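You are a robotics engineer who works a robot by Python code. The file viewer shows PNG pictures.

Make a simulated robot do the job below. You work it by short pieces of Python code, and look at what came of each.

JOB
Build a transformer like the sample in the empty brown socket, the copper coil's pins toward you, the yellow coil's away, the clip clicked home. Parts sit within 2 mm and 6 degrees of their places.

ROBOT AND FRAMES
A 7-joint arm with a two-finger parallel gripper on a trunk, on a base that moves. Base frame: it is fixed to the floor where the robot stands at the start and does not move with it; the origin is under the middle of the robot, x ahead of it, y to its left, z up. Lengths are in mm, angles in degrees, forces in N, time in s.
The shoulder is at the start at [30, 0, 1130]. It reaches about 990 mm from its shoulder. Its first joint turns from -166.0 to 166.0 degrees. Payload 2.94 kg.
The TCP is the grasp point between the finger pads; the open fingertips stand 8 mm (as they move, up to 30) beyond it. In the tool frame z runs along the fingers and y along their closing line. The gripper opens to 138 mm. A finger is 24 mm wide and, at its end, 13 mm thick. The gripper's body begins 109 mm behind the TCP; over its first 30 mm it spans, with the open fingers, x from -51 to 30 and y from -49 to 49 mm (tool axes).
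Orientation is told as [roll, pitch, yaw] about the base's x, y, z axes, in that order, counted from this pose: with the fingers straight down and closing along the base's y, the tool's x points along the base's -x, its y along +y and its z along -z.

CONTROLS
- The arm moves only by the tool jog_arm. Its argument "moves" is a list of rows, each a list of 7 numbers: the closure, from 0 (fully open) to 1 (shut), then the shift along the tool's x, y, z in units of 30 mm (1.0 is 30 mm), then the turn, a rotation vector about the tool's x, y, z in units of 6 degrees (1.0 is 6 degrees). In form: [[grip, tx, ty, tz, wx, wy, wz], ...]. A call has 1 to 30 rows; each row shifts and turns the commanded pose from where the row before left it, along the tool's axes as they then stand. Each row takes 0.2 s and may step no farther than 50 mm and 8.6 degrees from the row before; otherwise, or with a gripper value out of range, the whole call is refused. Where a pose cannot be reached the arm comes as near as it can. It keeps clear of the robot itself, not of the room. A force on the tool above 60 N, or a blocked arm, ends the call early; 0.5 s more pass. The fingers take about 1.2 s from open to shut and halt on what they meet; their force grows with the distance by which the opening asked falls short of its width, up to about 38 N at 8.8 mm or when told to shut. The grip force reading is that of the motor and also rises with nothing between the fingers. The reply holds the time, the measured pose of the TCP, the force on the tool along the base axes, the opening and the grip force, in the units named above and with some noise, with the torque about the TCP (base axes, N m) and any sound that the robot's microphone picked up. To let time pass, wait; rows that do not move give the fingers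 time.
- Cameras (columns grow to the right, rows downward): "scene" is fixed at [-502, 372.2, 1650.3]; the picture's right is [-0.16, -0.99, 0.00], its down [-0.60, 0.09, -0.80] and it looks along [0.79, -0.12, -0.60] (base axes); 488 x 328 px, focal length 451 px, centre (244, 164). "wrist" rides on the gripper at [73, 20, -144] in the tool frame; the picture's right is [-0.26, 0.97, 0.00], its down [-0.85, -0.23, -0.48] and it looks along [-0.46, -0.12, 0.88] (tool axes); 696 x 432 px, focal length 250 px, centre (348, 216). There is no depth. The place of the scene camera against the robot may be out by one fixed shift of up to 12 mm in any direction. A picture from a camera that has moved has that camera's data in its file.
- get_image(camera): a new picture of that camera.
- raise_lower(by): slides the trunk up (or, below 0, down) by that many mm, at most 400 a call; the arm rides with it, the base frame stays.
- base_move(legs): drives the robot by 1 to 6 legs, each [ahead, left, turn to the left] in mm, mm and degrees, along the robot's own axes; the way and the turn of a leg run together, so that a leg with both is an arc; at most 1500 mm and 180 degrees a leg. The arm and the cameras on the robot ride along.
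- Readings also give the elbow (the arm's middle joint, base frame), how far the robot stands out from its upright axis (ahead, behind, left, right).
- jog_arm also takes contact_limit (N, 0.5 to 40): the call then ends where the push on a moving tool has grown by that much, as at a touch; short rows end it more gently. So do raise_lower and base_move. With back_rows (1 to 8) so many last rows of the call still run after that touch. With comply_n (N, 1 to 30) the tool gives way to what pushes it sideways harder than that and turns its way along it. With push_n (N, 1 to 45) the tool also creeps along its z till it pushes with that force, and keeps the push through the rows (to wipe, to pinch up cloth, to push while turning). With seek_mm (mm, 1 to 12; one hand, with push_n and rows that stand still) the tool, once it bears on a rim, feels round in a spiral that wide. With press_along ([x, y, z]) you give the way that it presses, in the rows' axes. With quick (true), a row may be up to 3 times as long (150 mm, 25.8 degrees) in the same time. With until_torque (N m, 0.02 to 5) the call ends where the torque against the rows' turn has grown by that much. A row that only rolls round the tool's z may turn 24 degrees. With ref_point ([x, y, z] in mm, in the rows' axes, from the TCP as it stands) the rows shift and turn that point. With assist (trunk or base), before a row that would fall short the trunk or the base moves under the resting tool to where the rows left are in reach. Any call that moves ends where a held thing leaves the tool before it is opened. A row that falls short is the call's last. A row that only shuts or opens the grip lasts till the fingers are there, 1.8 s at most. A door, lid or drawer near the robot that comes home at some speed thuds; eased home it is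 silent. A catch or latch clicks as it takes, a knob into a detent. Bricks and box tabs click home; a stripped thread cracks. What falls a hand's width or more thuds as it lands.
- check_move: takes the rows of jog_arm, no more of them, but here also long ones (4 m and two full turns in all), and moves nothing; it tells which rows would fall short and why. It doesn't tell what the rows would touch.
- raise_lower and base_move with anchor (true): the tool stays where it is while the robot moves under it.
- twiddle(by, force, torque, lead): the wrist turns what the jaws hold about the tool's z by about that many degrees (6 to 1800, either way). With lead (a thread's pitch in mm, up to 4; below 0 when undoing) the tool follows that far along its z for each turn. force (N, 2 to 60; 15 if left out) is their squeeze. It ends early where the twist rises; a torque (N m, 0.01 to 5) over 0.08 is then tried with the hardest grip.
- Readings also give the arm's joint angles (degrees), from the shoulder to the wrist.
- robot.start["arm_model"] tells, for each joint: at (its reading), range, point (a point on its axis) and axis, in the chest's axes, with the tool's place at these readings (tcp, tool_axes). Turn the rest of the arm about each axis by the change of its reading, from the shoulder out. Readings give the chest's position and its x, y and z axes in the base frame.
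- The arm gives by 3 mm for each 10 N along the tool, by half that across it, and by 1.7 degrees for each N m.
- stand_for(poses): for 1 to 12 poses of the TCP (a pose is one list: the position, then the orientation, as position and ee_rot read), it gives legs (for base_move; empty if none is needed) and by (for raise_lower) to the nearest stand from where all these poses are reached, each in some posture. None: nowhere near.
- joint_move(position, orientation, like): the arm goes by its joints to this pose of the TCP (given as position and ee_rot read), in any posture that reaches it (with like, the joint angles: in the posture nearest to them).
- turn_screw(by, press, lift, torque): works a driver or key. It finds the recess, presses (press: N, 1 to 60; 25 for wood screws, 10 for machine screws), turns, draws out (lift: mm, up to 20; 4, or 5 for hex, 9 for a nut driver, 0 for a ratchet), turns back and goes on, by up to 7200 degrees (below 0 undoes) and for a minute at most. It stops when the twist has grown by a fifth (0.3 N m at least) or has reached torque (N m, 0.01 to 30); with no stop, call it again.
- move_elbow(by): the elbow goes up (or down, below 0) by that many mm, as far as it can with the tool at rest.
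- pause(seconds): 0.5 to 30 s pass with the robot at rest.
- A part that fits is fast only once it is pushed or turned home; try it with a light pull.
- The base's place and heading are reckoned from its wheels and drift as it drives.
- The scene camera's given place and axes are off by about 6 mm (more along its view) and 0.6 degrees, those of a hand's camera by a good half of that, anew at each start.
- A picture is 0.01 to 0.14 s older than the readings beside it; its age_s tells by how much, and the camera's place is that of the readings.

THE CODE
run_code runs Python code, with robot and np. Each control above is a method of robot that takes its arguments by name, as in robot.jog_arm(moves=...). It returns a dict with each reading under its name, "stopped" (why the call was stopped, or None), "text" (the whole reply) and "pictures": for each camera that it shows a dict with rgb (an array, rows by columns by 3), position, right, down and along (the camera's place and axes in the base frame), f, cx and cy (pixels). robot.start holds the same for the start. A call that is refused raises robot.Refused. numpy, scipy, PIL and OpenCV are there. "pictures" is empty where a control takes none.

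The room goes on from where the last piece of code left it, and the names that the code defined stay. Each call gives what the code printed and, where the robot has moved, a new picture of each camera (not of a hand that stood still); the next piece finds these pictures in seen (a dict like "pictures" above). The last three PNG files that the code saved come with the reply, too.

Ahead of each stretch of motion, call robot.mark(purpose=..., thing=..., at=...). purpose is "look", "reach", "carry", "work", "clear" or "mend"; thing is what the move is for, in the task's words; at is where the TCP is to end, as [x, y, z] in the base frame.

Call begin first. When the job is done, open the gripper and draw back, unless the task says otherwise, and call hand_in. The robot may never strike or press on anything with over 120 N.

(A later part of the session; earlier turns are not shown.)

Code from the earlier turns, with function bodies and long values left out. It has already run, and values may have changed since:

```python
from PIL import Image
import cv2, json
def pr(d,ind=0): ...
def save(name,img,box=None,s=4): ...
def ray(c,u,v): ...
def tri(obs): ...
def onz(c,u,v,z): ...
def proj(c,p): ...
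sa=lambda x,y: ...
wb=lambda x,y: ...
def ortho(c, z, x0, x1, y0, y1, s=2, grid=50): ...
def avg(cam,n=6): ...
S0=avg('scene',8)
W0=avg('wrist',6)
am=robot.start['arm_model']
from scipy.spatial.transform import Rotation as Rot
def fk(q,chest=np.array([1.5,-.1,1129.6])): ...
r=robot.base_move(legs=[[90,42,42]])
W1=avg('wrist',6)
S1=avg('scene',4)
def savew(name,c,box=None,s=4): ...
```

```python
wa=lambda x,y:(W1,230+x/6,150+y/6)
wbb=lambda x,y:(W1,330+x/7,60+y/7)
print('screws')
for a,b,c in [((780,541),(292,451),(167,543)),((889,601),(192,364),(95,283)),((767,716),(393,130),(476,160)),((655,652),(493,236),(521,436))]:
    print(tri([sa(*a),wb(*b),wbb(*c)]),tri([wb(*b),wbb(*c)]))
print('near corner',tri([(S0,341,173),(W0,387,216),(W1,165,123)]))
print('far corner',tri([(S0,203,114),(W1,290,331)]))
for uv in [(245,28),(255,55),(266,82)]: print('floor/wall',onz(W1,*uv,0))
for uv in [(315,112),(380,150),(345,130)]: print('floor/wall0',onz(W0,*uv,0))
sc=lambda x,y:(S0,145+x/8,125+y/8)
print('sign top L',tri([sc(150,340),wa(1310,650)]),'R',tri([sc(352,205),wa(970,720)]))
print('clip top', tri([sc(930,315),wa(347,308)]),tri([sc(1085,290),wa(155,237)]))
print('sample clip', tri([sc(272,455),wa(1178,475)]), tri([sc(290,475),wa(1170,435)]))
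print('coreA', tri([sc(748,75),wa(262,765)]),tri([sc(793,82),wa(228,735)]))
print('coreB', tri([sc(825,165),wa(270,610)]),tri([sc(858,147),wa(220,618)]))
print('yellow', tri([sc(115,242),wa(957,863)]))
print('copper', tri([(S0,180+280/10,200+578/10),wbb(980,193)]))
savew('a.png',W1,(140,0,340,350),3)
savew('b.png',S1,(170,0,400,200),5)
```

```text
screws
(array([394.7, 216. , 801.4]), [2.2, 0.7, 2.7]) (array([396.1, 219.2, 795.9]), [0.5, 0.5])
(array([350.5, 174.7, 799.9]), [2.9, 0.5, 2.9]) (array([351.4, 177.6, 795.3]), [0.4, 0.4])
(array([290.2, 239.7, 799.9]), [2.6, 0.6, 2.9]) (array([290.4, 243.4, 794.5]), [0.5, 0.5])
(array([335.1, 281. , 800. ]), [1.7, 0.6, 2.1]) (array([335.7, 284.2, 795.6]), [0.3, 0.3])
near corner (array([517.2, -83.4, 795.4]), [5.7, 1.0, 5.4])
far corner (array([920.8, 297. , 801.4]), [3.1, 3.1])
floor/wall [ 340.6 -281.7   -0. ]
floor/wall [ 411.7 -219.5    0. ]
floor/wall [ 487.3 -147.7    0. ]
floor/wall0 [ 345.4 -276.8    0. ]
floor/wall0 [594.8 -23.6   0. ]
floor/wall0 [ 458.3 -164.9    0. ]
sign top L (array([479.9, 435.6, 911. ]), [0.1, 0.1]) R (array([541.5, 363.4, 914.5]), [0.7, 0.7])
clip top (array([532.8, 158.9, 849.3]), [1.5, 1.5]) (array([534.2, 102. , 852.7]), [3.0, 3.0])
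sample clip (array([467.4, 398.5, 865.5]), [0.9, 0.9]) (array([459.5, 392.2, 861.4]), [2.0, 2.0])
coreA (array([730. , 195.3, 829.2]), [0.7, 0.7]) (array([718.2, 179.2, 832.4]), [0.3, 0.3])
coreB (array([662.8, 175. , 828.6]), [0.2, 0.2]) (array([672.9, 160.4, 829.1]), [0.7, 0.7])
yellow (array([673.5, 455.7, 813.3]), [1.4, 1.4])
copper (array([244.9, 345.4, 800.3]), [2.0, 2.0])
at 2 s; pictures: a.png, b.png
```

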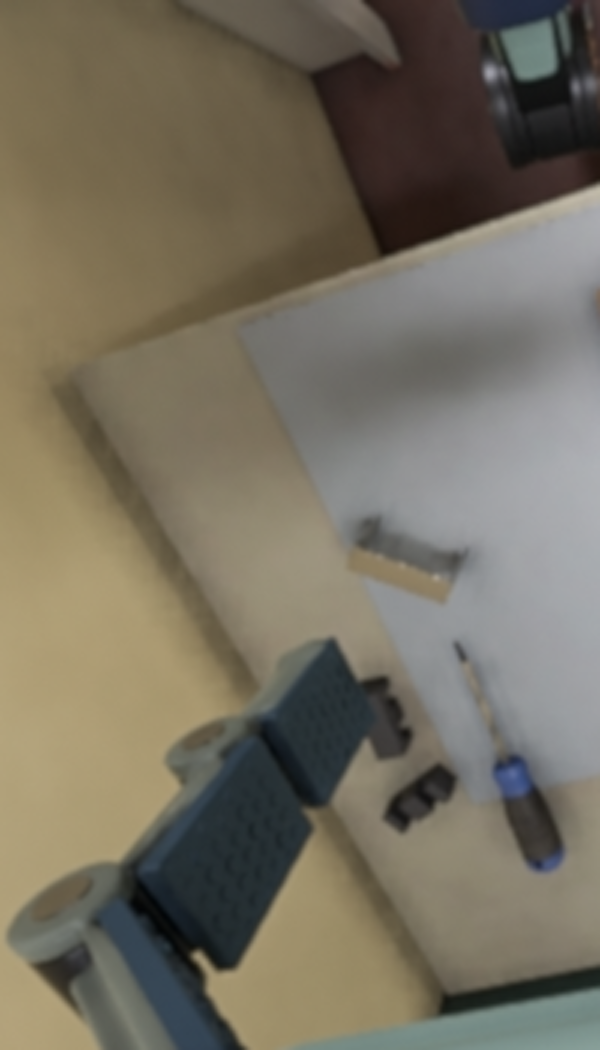

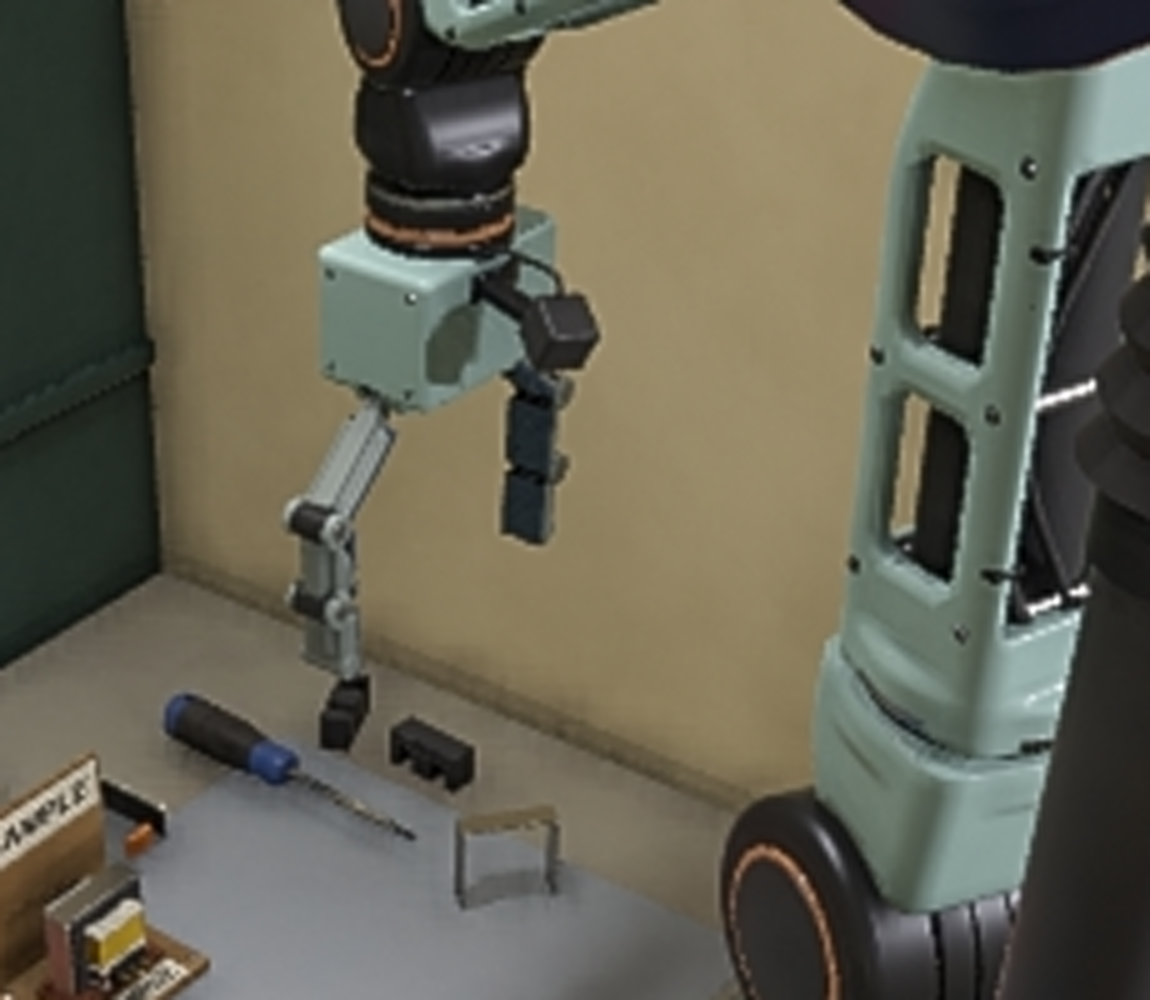

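```python
from scipy.spatial.transform import Slerp
from scipy.interpolate import CubicSpline, PchipInterpolator
R0=np.diag([-1.,1,-1])
def Rm(rpy): return Rot.from_euler('xyz',rpy,degrees=True).as_matrix()@R0
def rpy(R): return Rot.from_matrix(R@R0).as_euler('xyz',degrees=True)
G=lambda w: float(np.clip(1-w/138.,0,1))
st={'g':0.0}
def now(n=3):
    rs=[robot.get_image(camera='scene') for i in range(n)]
    return rs
t=robot.get_image(camera='wrist');print([k for k in t.keys()],t['text'])
def pose(n=3):
    rs=[robot.get_image(camera='wrist') for i in range(n)]
    p=np.mean([x['position'] for x in rs],0);R=Rot.from_matrix([Rm(x['ee_rot']) for x in rs]).mean().as_matrix()
    return p,R
def plan(p0,Rs,wps,g0,g1=None,v=40,w=7.5,gspan=(0,1),nmin=2):
    # wps: list of (pos, rpy); smooth path through them
    Ps=[np.array(p0,float)]+[np.array(a,float) for a,b in wps]
    Rr=[Rs]+[Rm(b) if np.ndim(b)==1 else b for a,b in wps]
    rv=[Rot.from_matrix(Rr[i+1]@Rr[i].T).magnitude()*57.296 for i in range(len(Rr)-1)]
    s=np.r_[0,np.cumsum([max(np.linalg.norm(Ps[i+1]-Ps[i])/v,rv[i]/w,1e-3) for i in range(len(rv))])]
    f=PchipInterpolator(s,np.array(Ps)) if len(Ps)>2 else (lambda x:Ps[0]+np.outer(x/s[-1],Ps[1]-Ps[0]))
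    sl=Slerp(s,Rot.from_matrix(Rr))
    n=max(nmin,int(np.ceil(s[-1]))+2)
    while True:
        k=np.arange(n);wt=np.minimum(1,np.minimum((k+1)/2.5,(n-k)/3.));u=np.r_[0,np.cumsum(wt)]/wt.sum()*s[-1];u[-1]=s[-1]
        pp=f(u);RR=sl(u).as_matrix();rows=[];ok=True
        for i in range(n):
            t=RR[i].T@(pp[i+1]-pp[i]);a=Rot.from_matrix(RR[i].T@RR[i+1]).as_rotvec()*57.29578
            if np.linalg.norm(t)>min(49,v*1.25) or np.linalg.norm(a)>8.4: ok=False
            g=g0 if g1 is None else g0+(g1-g0)*float(np.clip(((i+1)/n-gspan[0])/(gspan[1]-gspan[0]),0,1))
            rows.append([float(g)]+list(map(float,t/30))+list(map(float,a/6)))
        if ok: return rows
        n+=1
def show(r):
    print('stopped',r['stopped']);print('\n'.join(l for l in r['text'].split('\n') if not l.startswith(('chest axes','stands out','robot x','elbow'))))
try: print(pose())
except Exception as e: print('E',e)
```

```text
['stopped', 'text', 'taken', 'pictures'] taken
E 'position'
at 2 s; pictures: none, as the robot has not moved
```

```python
np.set_printoptions(precision=4,suppress=True)
for i in range(5):
    c=robot.get_image(camera='wrist')['pictures']['wrist'];print(c['position'],c['right'],c['down'],c['along'])
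R=Rm(r['ee_rot']);print(r['position'],r['ee_rot'],R.T@(c['position']-r['position']),R.T@c['right'],R.T@c['down'],R.T@c['along'])
c=robot.start['pictures']['wrist'];R=Rm(robot.start['ee_rot']);print(R.T@(c['position']-robot.start['position']),R.T@c['right'],R.T@c['down'],R.T@c['along'])
np.set_printoptions(precision=2,suppress=True)
```

```text
[ 322.5  171.7 1242.7] [-0.4463  0.8949 -0.0004] [0.7873 0.3929 0.4752] [ 0.4254  0.2117 -0.8799]
[ 322.5  171.7 1242.7] [-0.4463  0.8949 -0.0004] [0.7873 0.3929 0.4752] [ 0.4254  0.2117 -0.8799]
[ 322.5  171.7 1242.7] [-0.4463  0.8949 -0.0004] [0.7873 0.3929 0.4752] [ 0.4254  0.2117 -0.8799]
[ 322.5  171.7 1242.7] [-0.4463  0.8949 -0.0004] [0.7873 0.3929 0.4752] [ 0.4254  0.2117 -0.8799]
[ 322.5  171.7 1242.7] [-0.4463  0.8949 -0.0004] [0.7873 0.3929 0.4752] [ 0.4254  0.2117 -0.8799]
[390.1, 206.9, 1096.8] [0.1, 0.0, 41.7] [  73.8888   18.9425 -145.8672] [-0.2621  0.9651  0.0021] [-0.8492 -0.2296 -0.4756] [-0.4584 -0.1265  0.8797]
[  73.6535   18.5    -145.1717] [-0.2629  0.9648  0.0004] [-0.8477 -0.2308 -0.4776] [-0.4607 -0.1259  0.8785]
at 2 s; pictures: none, as the robot has not moved
```

```python
LOG=[]
last=r
def rec(r):
    global last
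    last=r
    if 'wrist' in r.get('pictures',{}):
        c=r['pictures']['wrist'];LOG.append((np.array(r['position']),Rm(r['ee_rot']),{k:c[k] for k in ['position','right','down','along']}))
LOG.append((np.array(r['position']),Rm(r['ee_rot']),{k:W1[k] for k in ['position','right','down','along']}))
c=robot.start['pictures']['wrist']
LOG.append((np.array(robot.start['position']),Rm(robot.start['ee_rot']),{k:c[k] for k in ['position','right','down','along']}))
def cur(): return np.array(last['position'],float),Rm(last['ee_rot'])
def go(wps,width=None,v=40,w=7.5,gspan=(0,1),check=False,nmin=2,frm=None,**kw):
    p,R=cur() if frm is None else frm
    g1=None if width is None else G(width)
    rows=plan(p,R,wps,st['g'],g1,v,w,gspan,nmin)
    if check:
        print(len(rows),robot.check_move(moves=rows)['text']);return
    r=robot.jog_arm(moves=rows,**kw);st['g']=rows[-1][0];rec(r);show(r);return r
wp=[([425,245,880],[0,0,8])]
go(wp,52,check=True)
robot.mark(purpose="reach",thing="lower E core",at=[715,195,835])
r=go(wp,52)
W2=avg('wrist',6)
savew('a.png',W2,None,2)
```

```text
8 every row is in reach
stopped None
t: 4.4
position: [426.7, 244.2, 879.1]
ee_rot: [-0.1, 0.0, 8.0]
force: [0.3, 0.2, 0.0]
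wrist_torque: [-0.03, 0.01, -0.02]
width: 52.4
finger_force: 0.1
joint angles: [21.5, 24.1, 5.1, 127.9, -5.0, 28.1, 21.3]
joints allow a turn about the tool's z of: [210.0, -250.0]
trunk travel left (down, up): [-350.0, 104.0]
chest position: [66.0, 69.6, 1130.4]
at 4 s; pictures: scene, wrist, a.png
```

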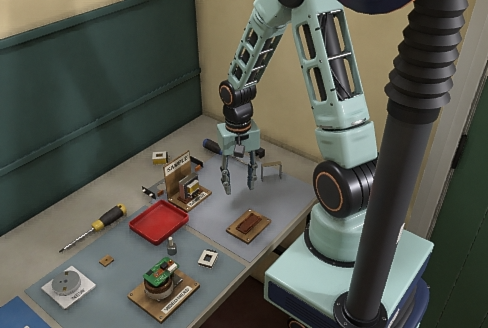

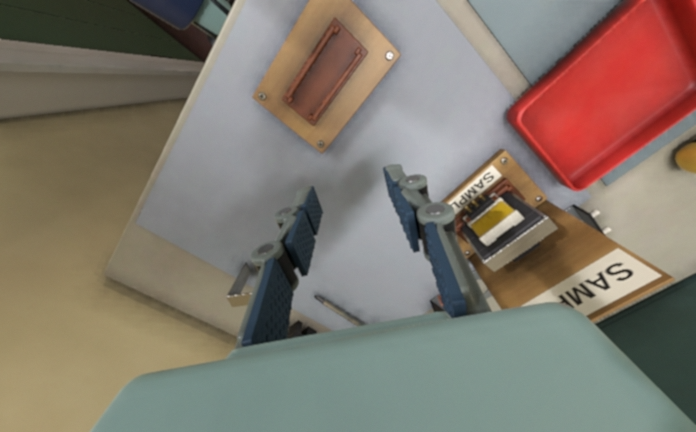

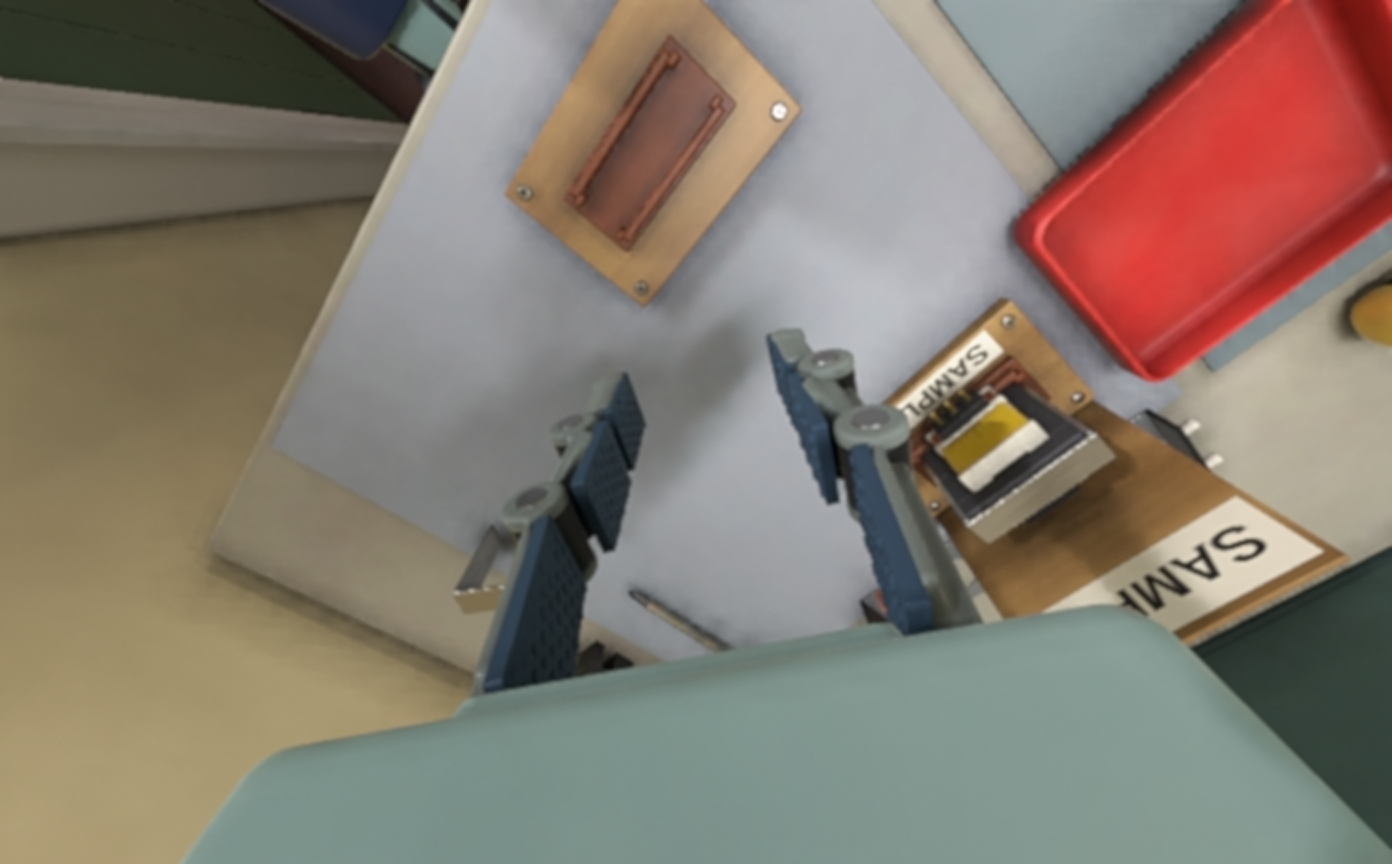

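```python
def sharp(img,a=1.2,sg=1.2):
    f=img.astype('f');return np.clip(f+a*(f-cv2.GaussianBlur(f,(0,0),sg)),0,255).astype(np.uint8)
def crop(name,c,box,s=8,gam=1.0,a=1.0,marks=None,lines=None,tick=10):
    x0,y0,x1,y1=box;img=sharp(c['rgb'],a)[y0:y1,x0:x1]
    img=(255*(img/255.)**gam).astype(np.uint8)
    im=np.ascontiguousarray(cv2.resize(np.ascontiguousarray(img),None,fx=s,fy=s,interpolation=cv2.INTER_CUBIC))
    for x in range(-(-x0//tick)*tick,x1,tick): cv2.line(im,((x-x0)*s,0),((x-x0)*s,6),(255,255,0));cv2.putText(im,str(x),((x-x0)*s-12,18),0,.4,(255,255,0))
    for y in range(-(-y0//tick)*tick,y1,tick): cv2.line(im,(0,(y-y0)*s),(6,(y-y0)*s),(255,255,0));cv2.putText(im,str(y),(8,(y-y0)*s+4),0,.4,(255,255,0))
    T=lambda p:tuple(int(round(q*16)) for q in (proj(c,p)-[x0,y0])*s-.5)
    for l in (lines or []):
        col=l[2] if len(l)>2 else (0,255,0)
        cv2.line(im,T(l[0]),T(l[1]),col,1,cv2.LINE_AA,4)
    for m in (marks or []): cv2.circle(im,T(m),48,(255,0,255),1,cv2.LINE_AA,4)
    Image.fromarray(im).save(name)
crop('a.png',W2,(440,140,570,280),8,.7)
crop('b.png',W2,(245,0,410,160),7,.8)
crop('c.png',W2,(240,150,480,330),5,.7)
```

```text
at 4 s; pictures: a.png, b.png, c.png
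```

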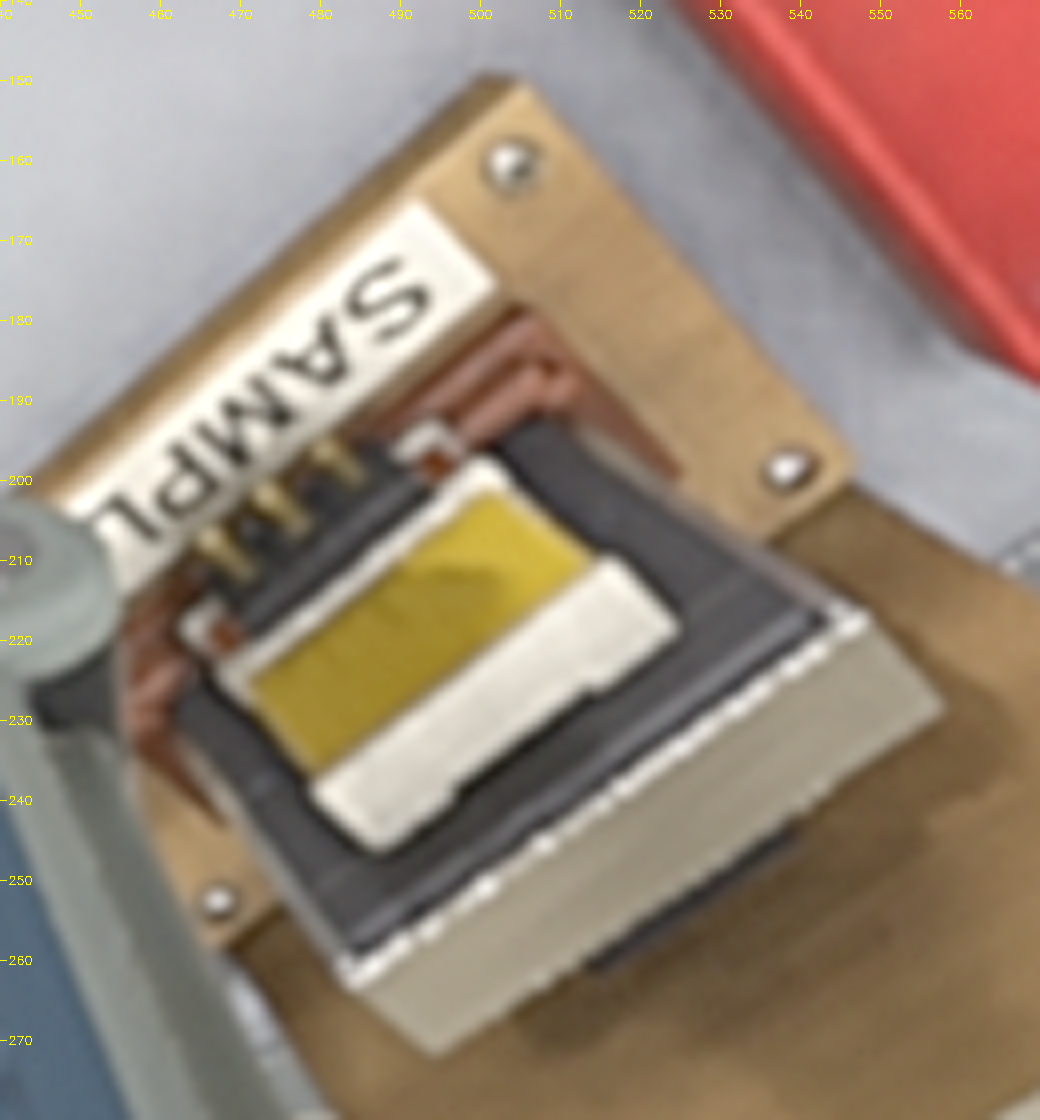

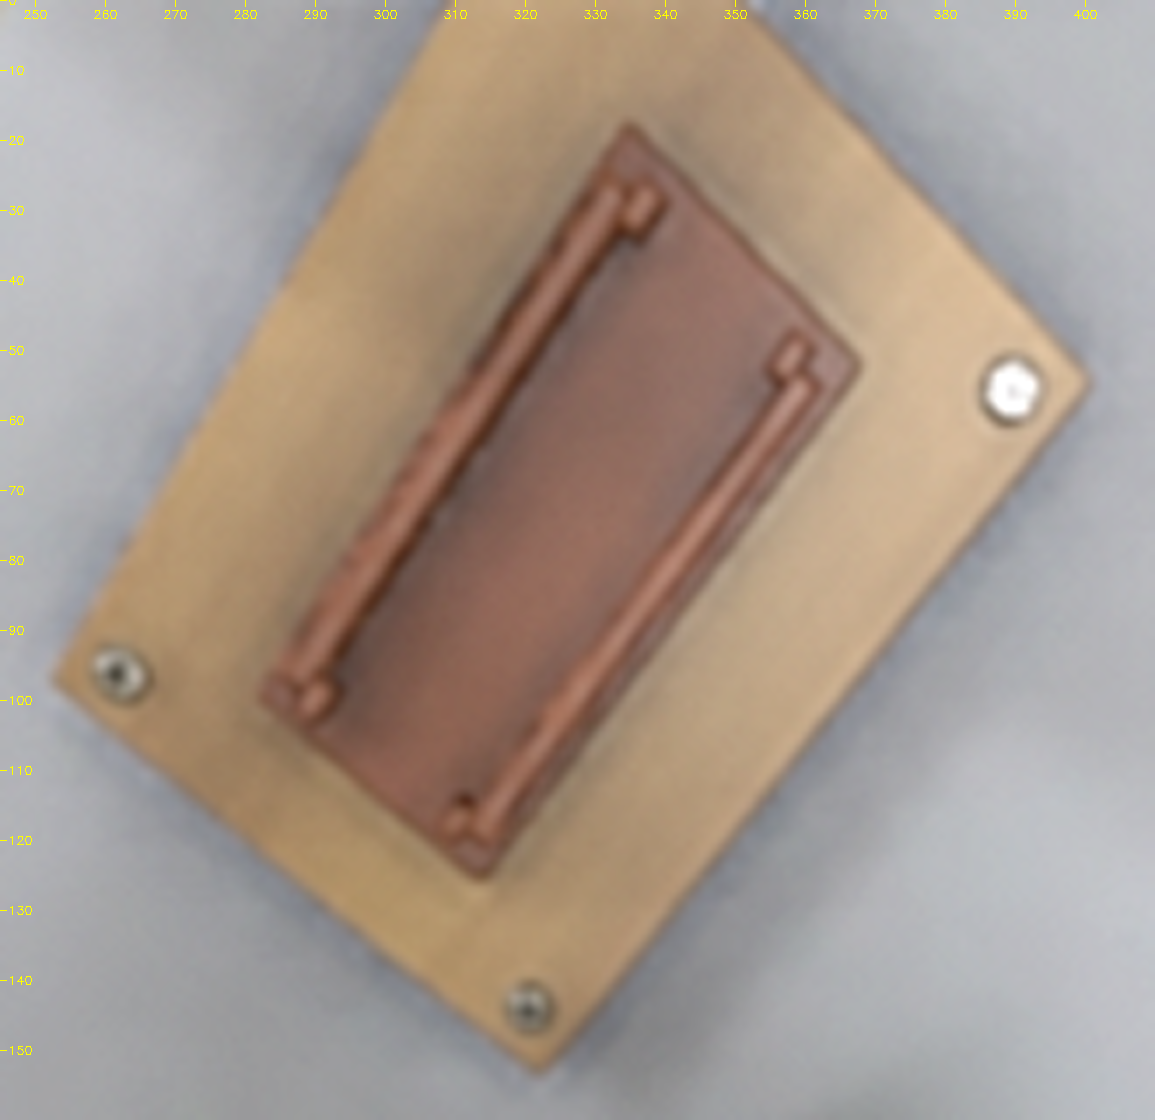

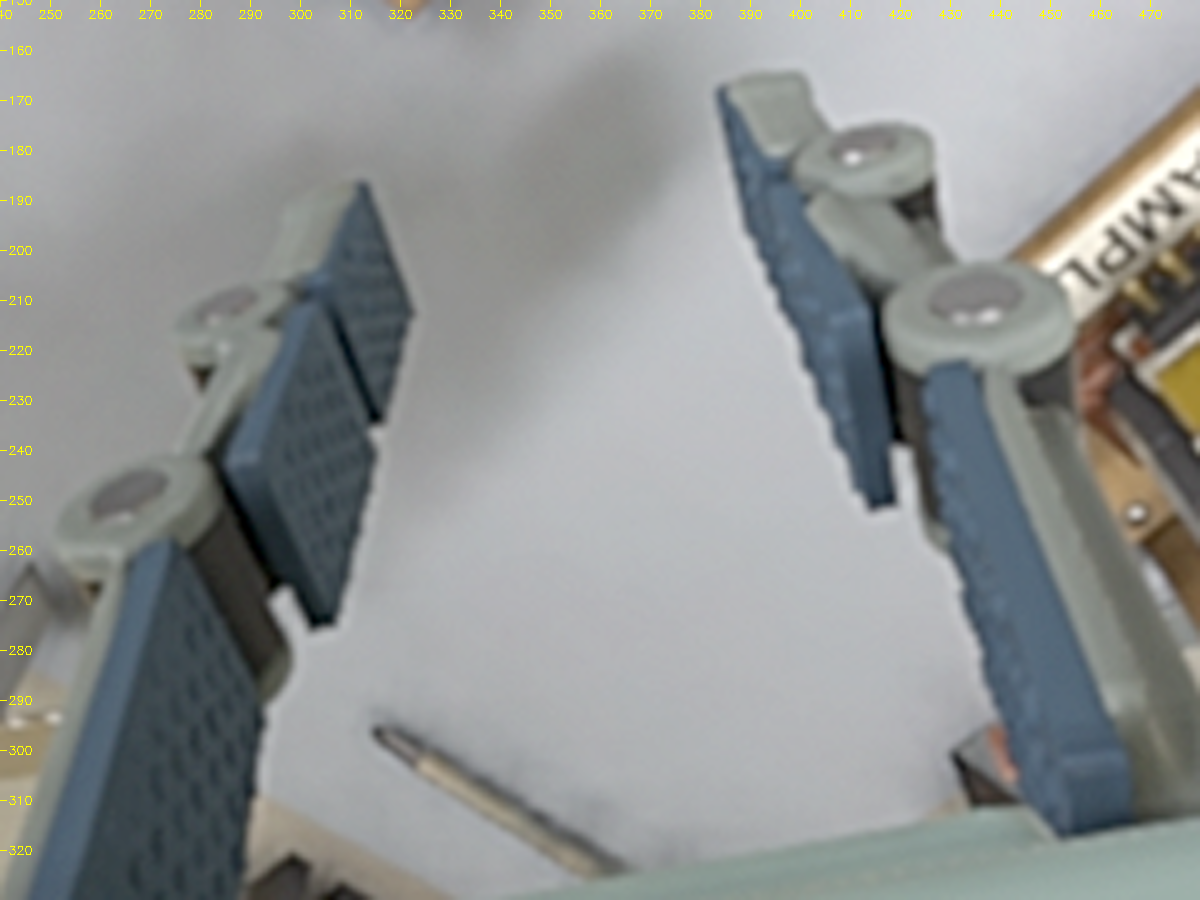

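```python
def camtool():
    ps=[R.T@(c['position']-p) for p,R,c in LOG]
    Rs=Rot.from_matrix([R.T@np.array([c['right'],c['down'],c['along']]).T for p,R,c in LOG]).mean().as_matrix()
    return np.array(ps),Rs
ps,Rc=camtool();print(ps)
CT=dict(position=ps.mean(0),right=Rc[:,0],down=Rc[:,1],along=Rc[:,2],f=250.5,cx=348.,cy=216.)
def onplane(c,u,v,n,d0):
    o,d=ray(c,u,v);n=np.array(n,float);return o+d*(d0-o@n)/(d@n)
print('L near',onplane(CT,312.6,186,[1,0,0],12),onplane(CT,312.6,186,[0,1,0],-26.2))
print('L far',onplane(CT,322.8,212.5,[1,0,0],-12),onplane(CT,322.8,212.5,[0,1,0],-26.2))
print('R near',onplane(CT,383.3,167.5,[1,0,0],12))
print('open L near',onplane(CT,250.5,212,[1,0,0],12),onplane(CT,250.5,212,[0,1,0],-69),'far',onplane(CT,266,239,[0,1,0],-69))
print('open R near',onplane(CT,454.5,161,[1,0,0],12),onplane(CT,454.5,161,[0,1,0],69))
print('screws')
for b,c,d in [((292,451),(167,543),(320.6,144)),((192,364),(95,283),(262.2,96.4)),((493,236),(521,436),(389.4,55.8))]:
    print(tri([wbb(*c),(W2,*d)]),tri([wb(*b),(W2,*d)]),tri([wb(*b),wbb(*c),(W2,*d)]))
crop('a.png',W1,(335,70,415,145),14,.8)
crop('b.png',W0,(515,20,615,122),11,.8)
crop('c.png',W1,(370,185,450,270),13,.7)
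```

```text
[[  73.89   18.94 -145.87]
 [  73.65   18.5  -145.17]]
L near [ 12.   -26.51  34.66] [ 12.42 -26.2   33.42]
L far [-12.   -26.07  34.77] [-12.25 -26.2   35.29]
R near [12.   28.83 35.07]
open L near [ 12.   -70.75  13.67] [ 13.21 -69.    10.56] far [-11.75 -69.    12.61]
open R near [12.   72.42 12.44] [15.93 69.    2.39]
screws
(array([397.72, 220.03, 791.53]), [1.3, 1.3]) (array([397.91, 220.64, 793.83]), [0.7, 0.7]) (array([397.18, 220.14, 794.25]), [0.2, 1.4, 1.4])
(array([352.75, 177.55, 788.21]), [1.3, 1.3]) (array([353.18, 178.93, 792.68]), [0.8, 0.8]) (array([352.48, 178.42, 792.91]), [0.5, 1.5, 1.5])
(array([336.75, 289.33, 773.02]), [1.0, 1.0]) (array([337.51, 286.24, 792.63]), [1.1, 1.1]) (array([336.78, 285.57, 793.18]), [0.6, 1.5, 1.8])
at 4 s; pictures: a.png, b.png, c.png
```

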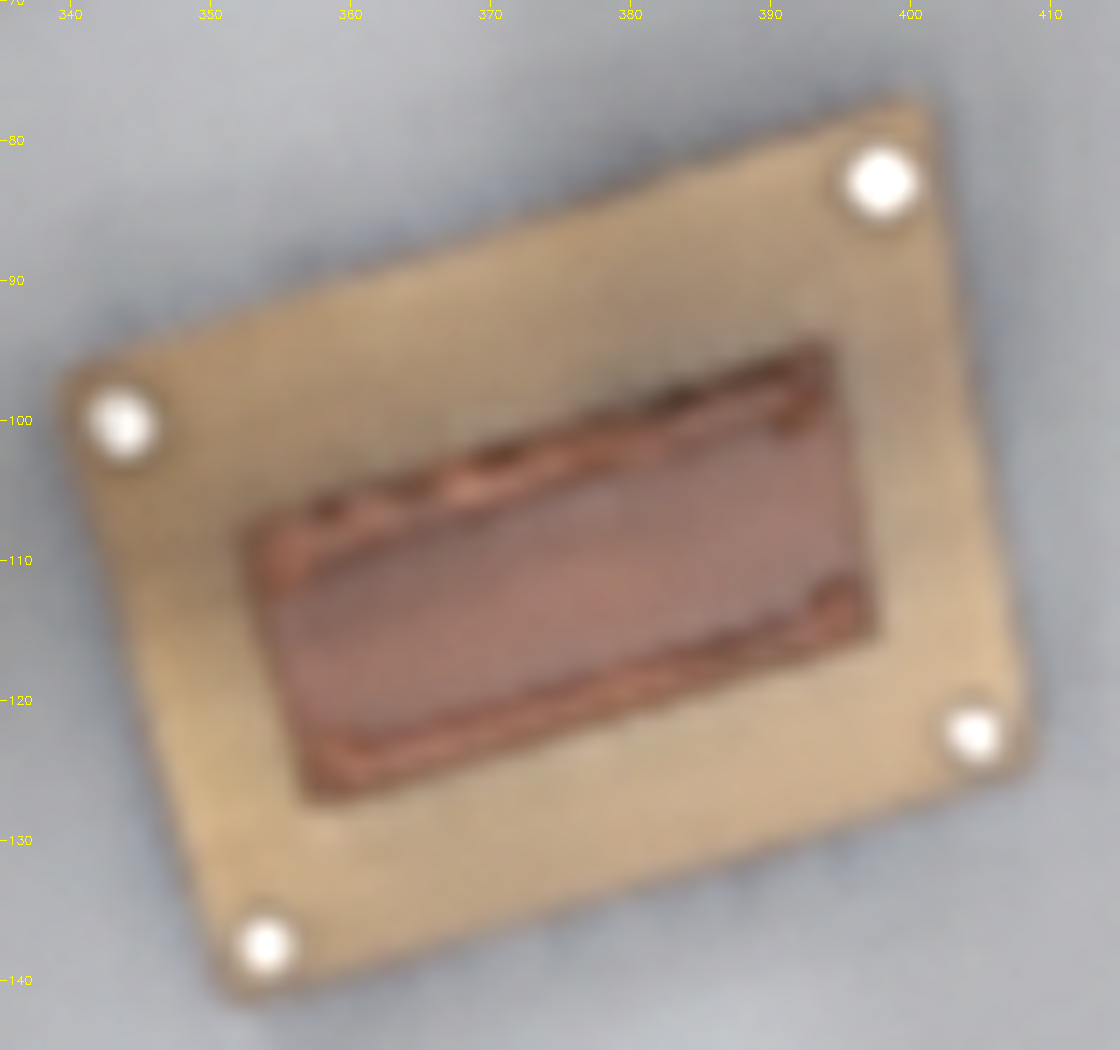

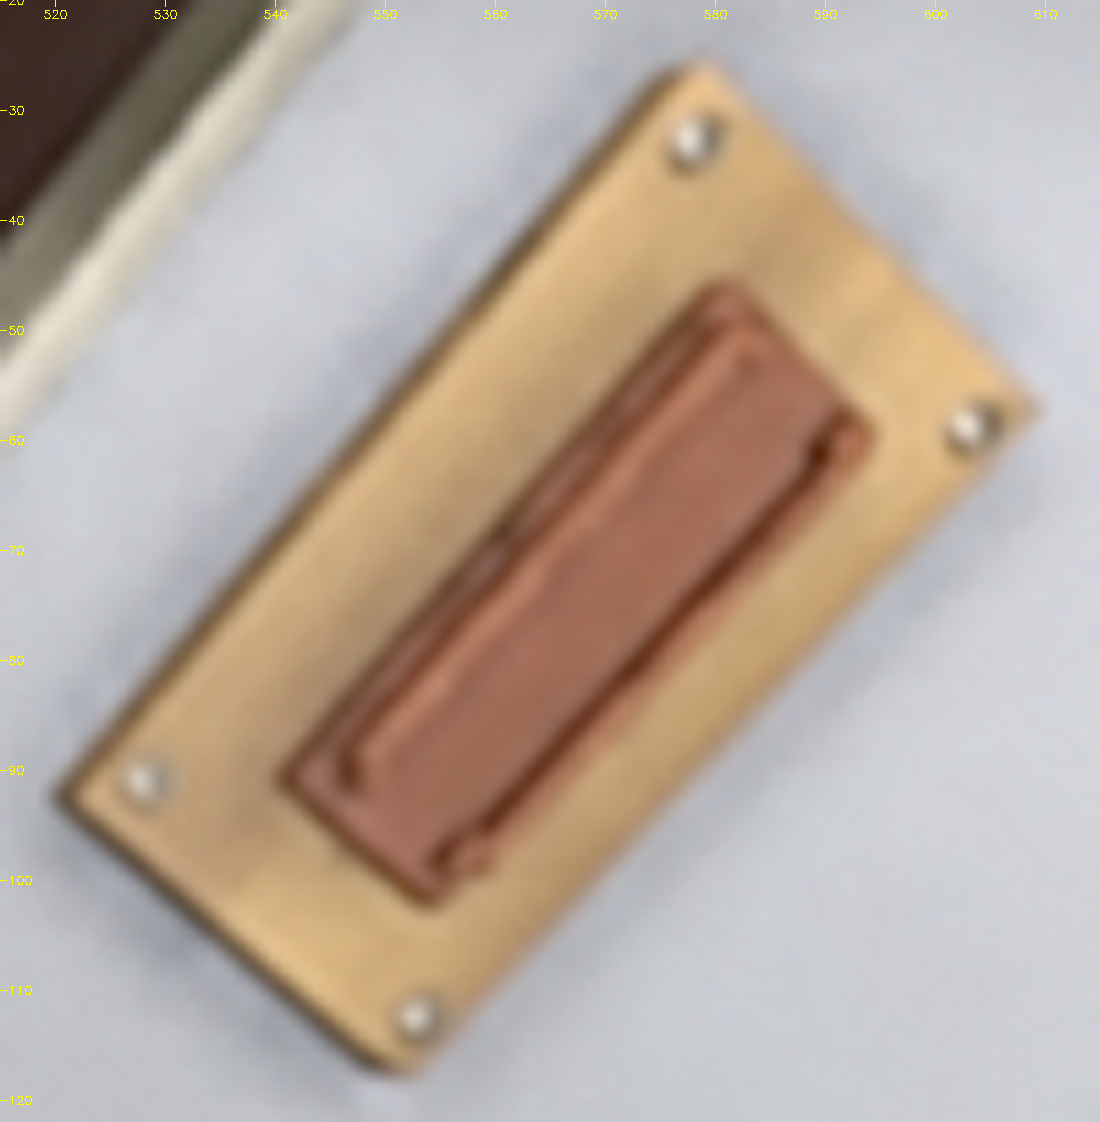

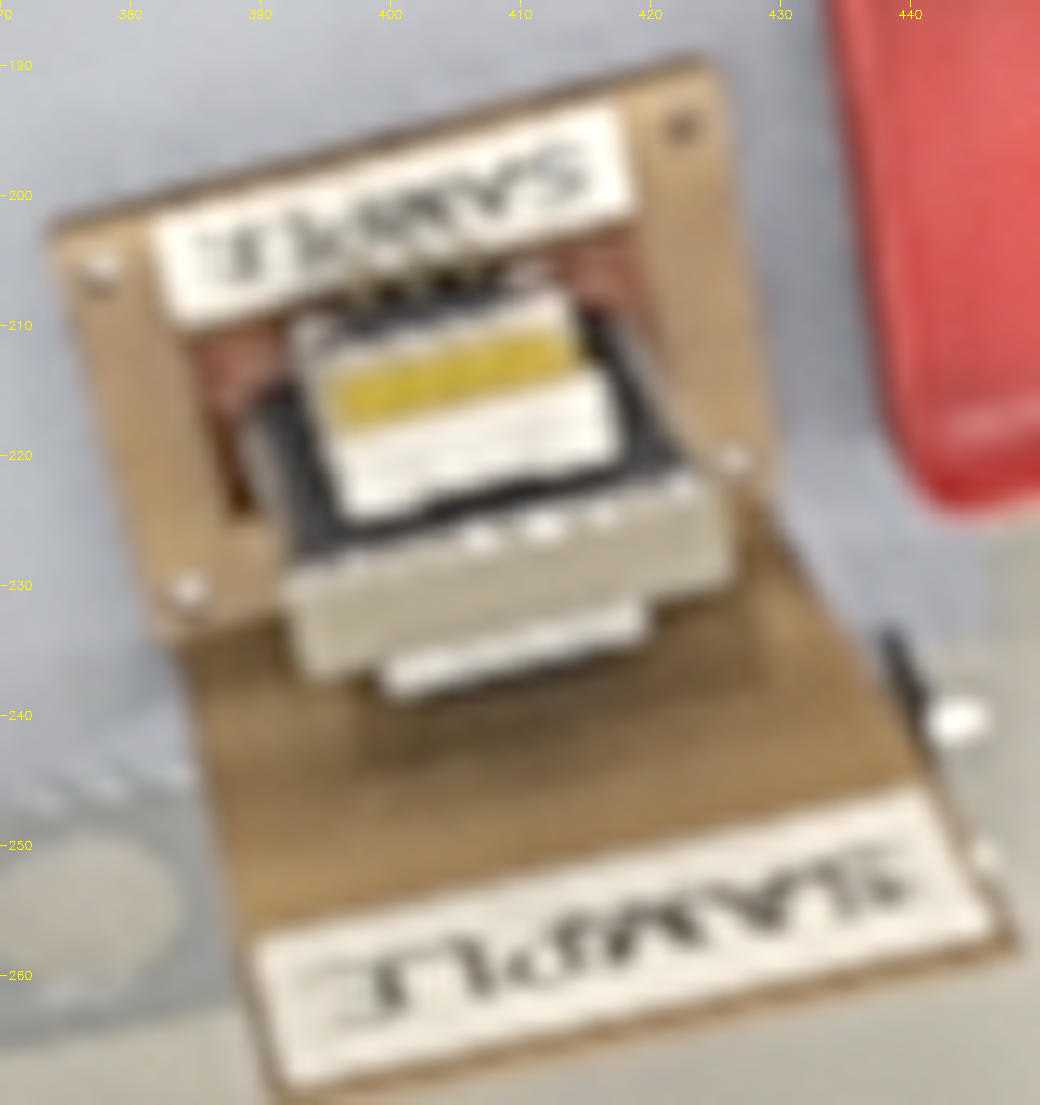

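```python
print('sample clip top')
cl=[((393.2,237.3),(494.5,272.2)),((426.5,229.2),(558.3,228.3)),((391.5,228.8),(482,261.5)),((424.8,220.8),(547.5,216))]
for a,b in cl: print(tri([(W1,*a),(W2,*b)]))
print('yellow flange')
for a,b in [((394.7,218.5),(479,239)),((416.3,213.3),(516.5,209.5))]: print(tri([(W1,*a),(W2,*b)]))
print('screws')
for a,b in [((422.3,194.8),(503.8,160.7)),((426.6,220.4),(538.6,198.7)),((384.4,230.5),(467.2,252.7))]: print(tri([(W1,*a),(W2,*b)]))
for z in [815,820]:
    print(z,[onz(*wa(*q),z) for q in [(262,765),(228,735),(340,640),(372,662)]])
crop('a.png',W1,(255,215,305,285),14,.5)
```

```text
sample clip top
(array([510.91, 358.23, 858.46]), [0.4, 0.4])
(array([469.03, 399.51, 861.26]), [1.1, 1.1])
(array([495.79, 344.98, 860.57]), [0.4, 0.4])
(array([454.53, 385.03, 865.19]), [0.7, 0.7])
yellow flange
(array([478.11, 342.95, 853.26]), [1.0, 1.0])
(array([451.78, 368.08, 856.16]), [0.8, 0.8])
screws
(array([430.72, 382.28, 804.74]), [0.8, 0.8])
(array([473.56, 422.33, 804.01]), [0.8, 0.8])
(array([531.69, 359.71, 803.61]), [0.3, 0.3])
815 [array([743.48, 195.58, 815.  ]), array([735.21, 179.74, 815.  ]), array([675.51, 201.74, 815.  ]), array([679.68, 215.33, 815.  ])]
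820 [array([738.56, 195.3 , 820.  ]), array([730.38, 179.65, 820.  ]), array([671.38, 201.39, 820.  ]), array([675.5 , 214.82, 820.  ])]
at 4 s; pictures: a.png
```

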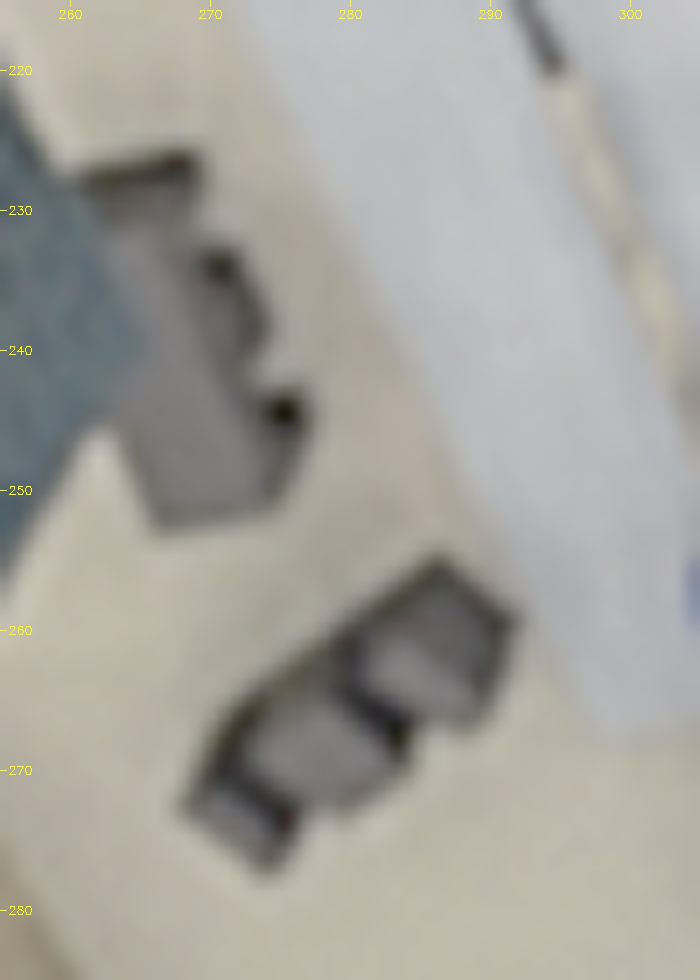

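```python
print(onz(W1,286.3,254.5,792),onz(W1,292,259.3,792),onz(W1,274,277.7,821),onz(W1,267.6,272.5,821))
wp=[([580,232,895],[0,0,-10]),([712,199,878],[0,0,-25])]
go(wp,44,check=True)
robot.mark(purpose="reach",thing="lower E core",at=[713,198,835])
r=go(wp,44)
W3=avg('wrist',6)
crop('a.png',W3,(270,100,440,270),6,.6)
```

```text
[689.16 200.56 792.  ] [696.13 216.65 792.  ] [737.8  196.09 821.  ] [729.81 178.85 821.  ]
10 every row is in reach
stopped None
t: 7.0
position: [710.7, 198.8, 880.1]
ee_rot: [-0.1, -0.2, -24.7]
force: [0.4, -1.0, -0.1]
wrist_torque: [-0.03, -0.02, -0.01]
width: 44.1
finger_force: 0.0
joint angles: [30.5, 55.6, -2.4, 65.9, 2.3, 58.4, 33.5]
joints allow a turn about the tool's z of: [160.0, -230.0]
trunk travel left (down, up): [-350.0, 104.0]
chest position: [65.9, 69.8, 1130.7]
at 7 s; pictures: scene, wrist, a.png
```

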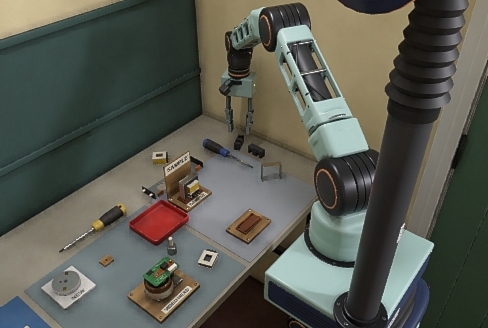

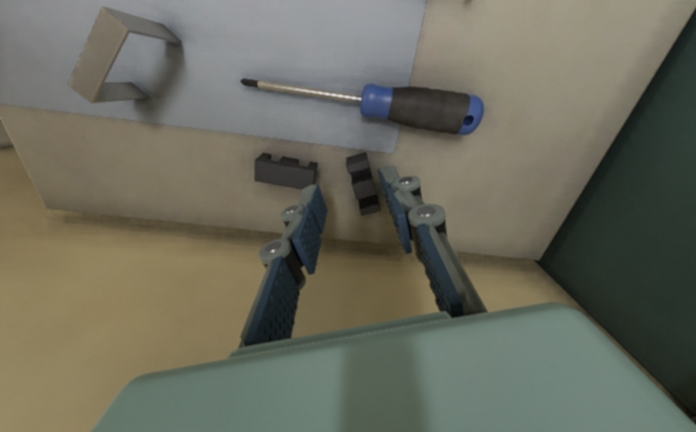

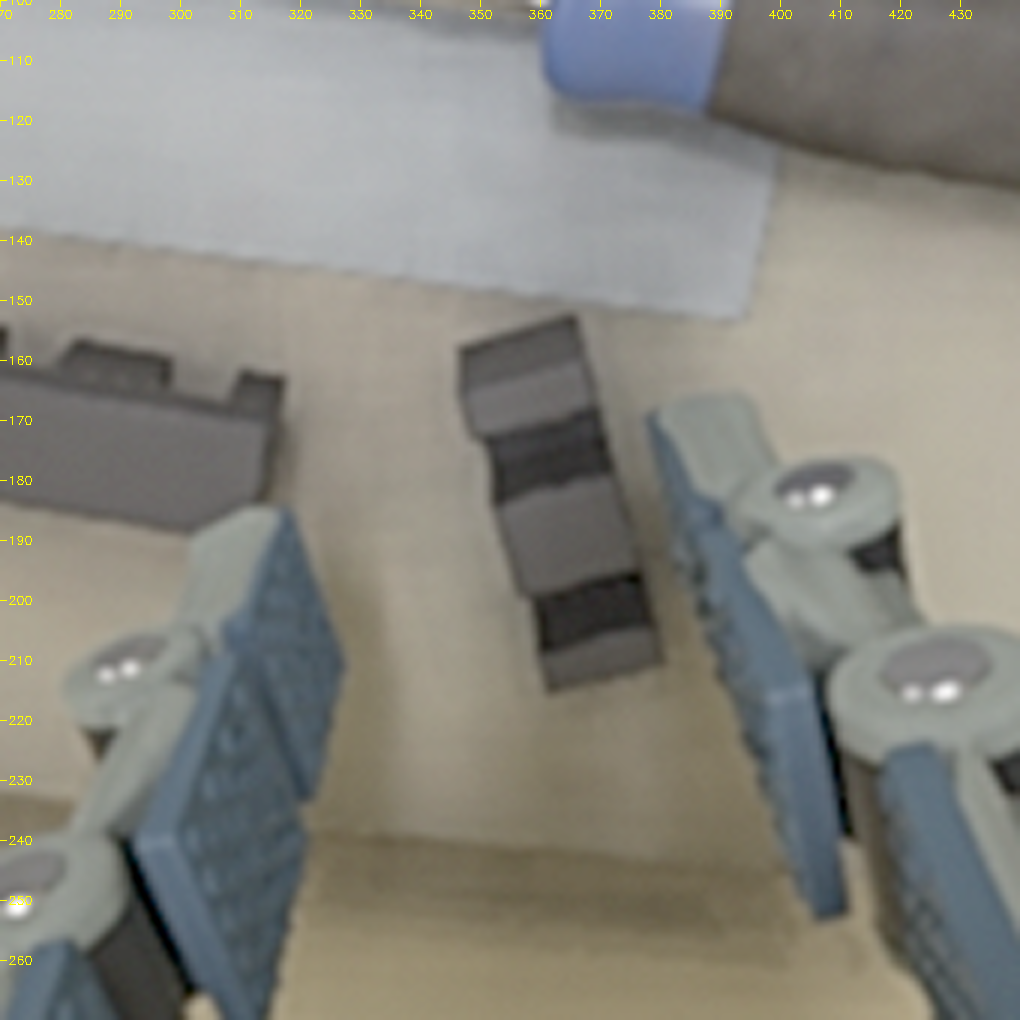

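```python
crop('a.png',W3,(55,0,275,125),6,.7)
crop('b.png',W3,(240,135,410,225),8,.55)
crop('c.png',W1,(245,160,345,300),8,.7)
```

```text
at 7 s; pictures: a.png, b.png, c.png
```

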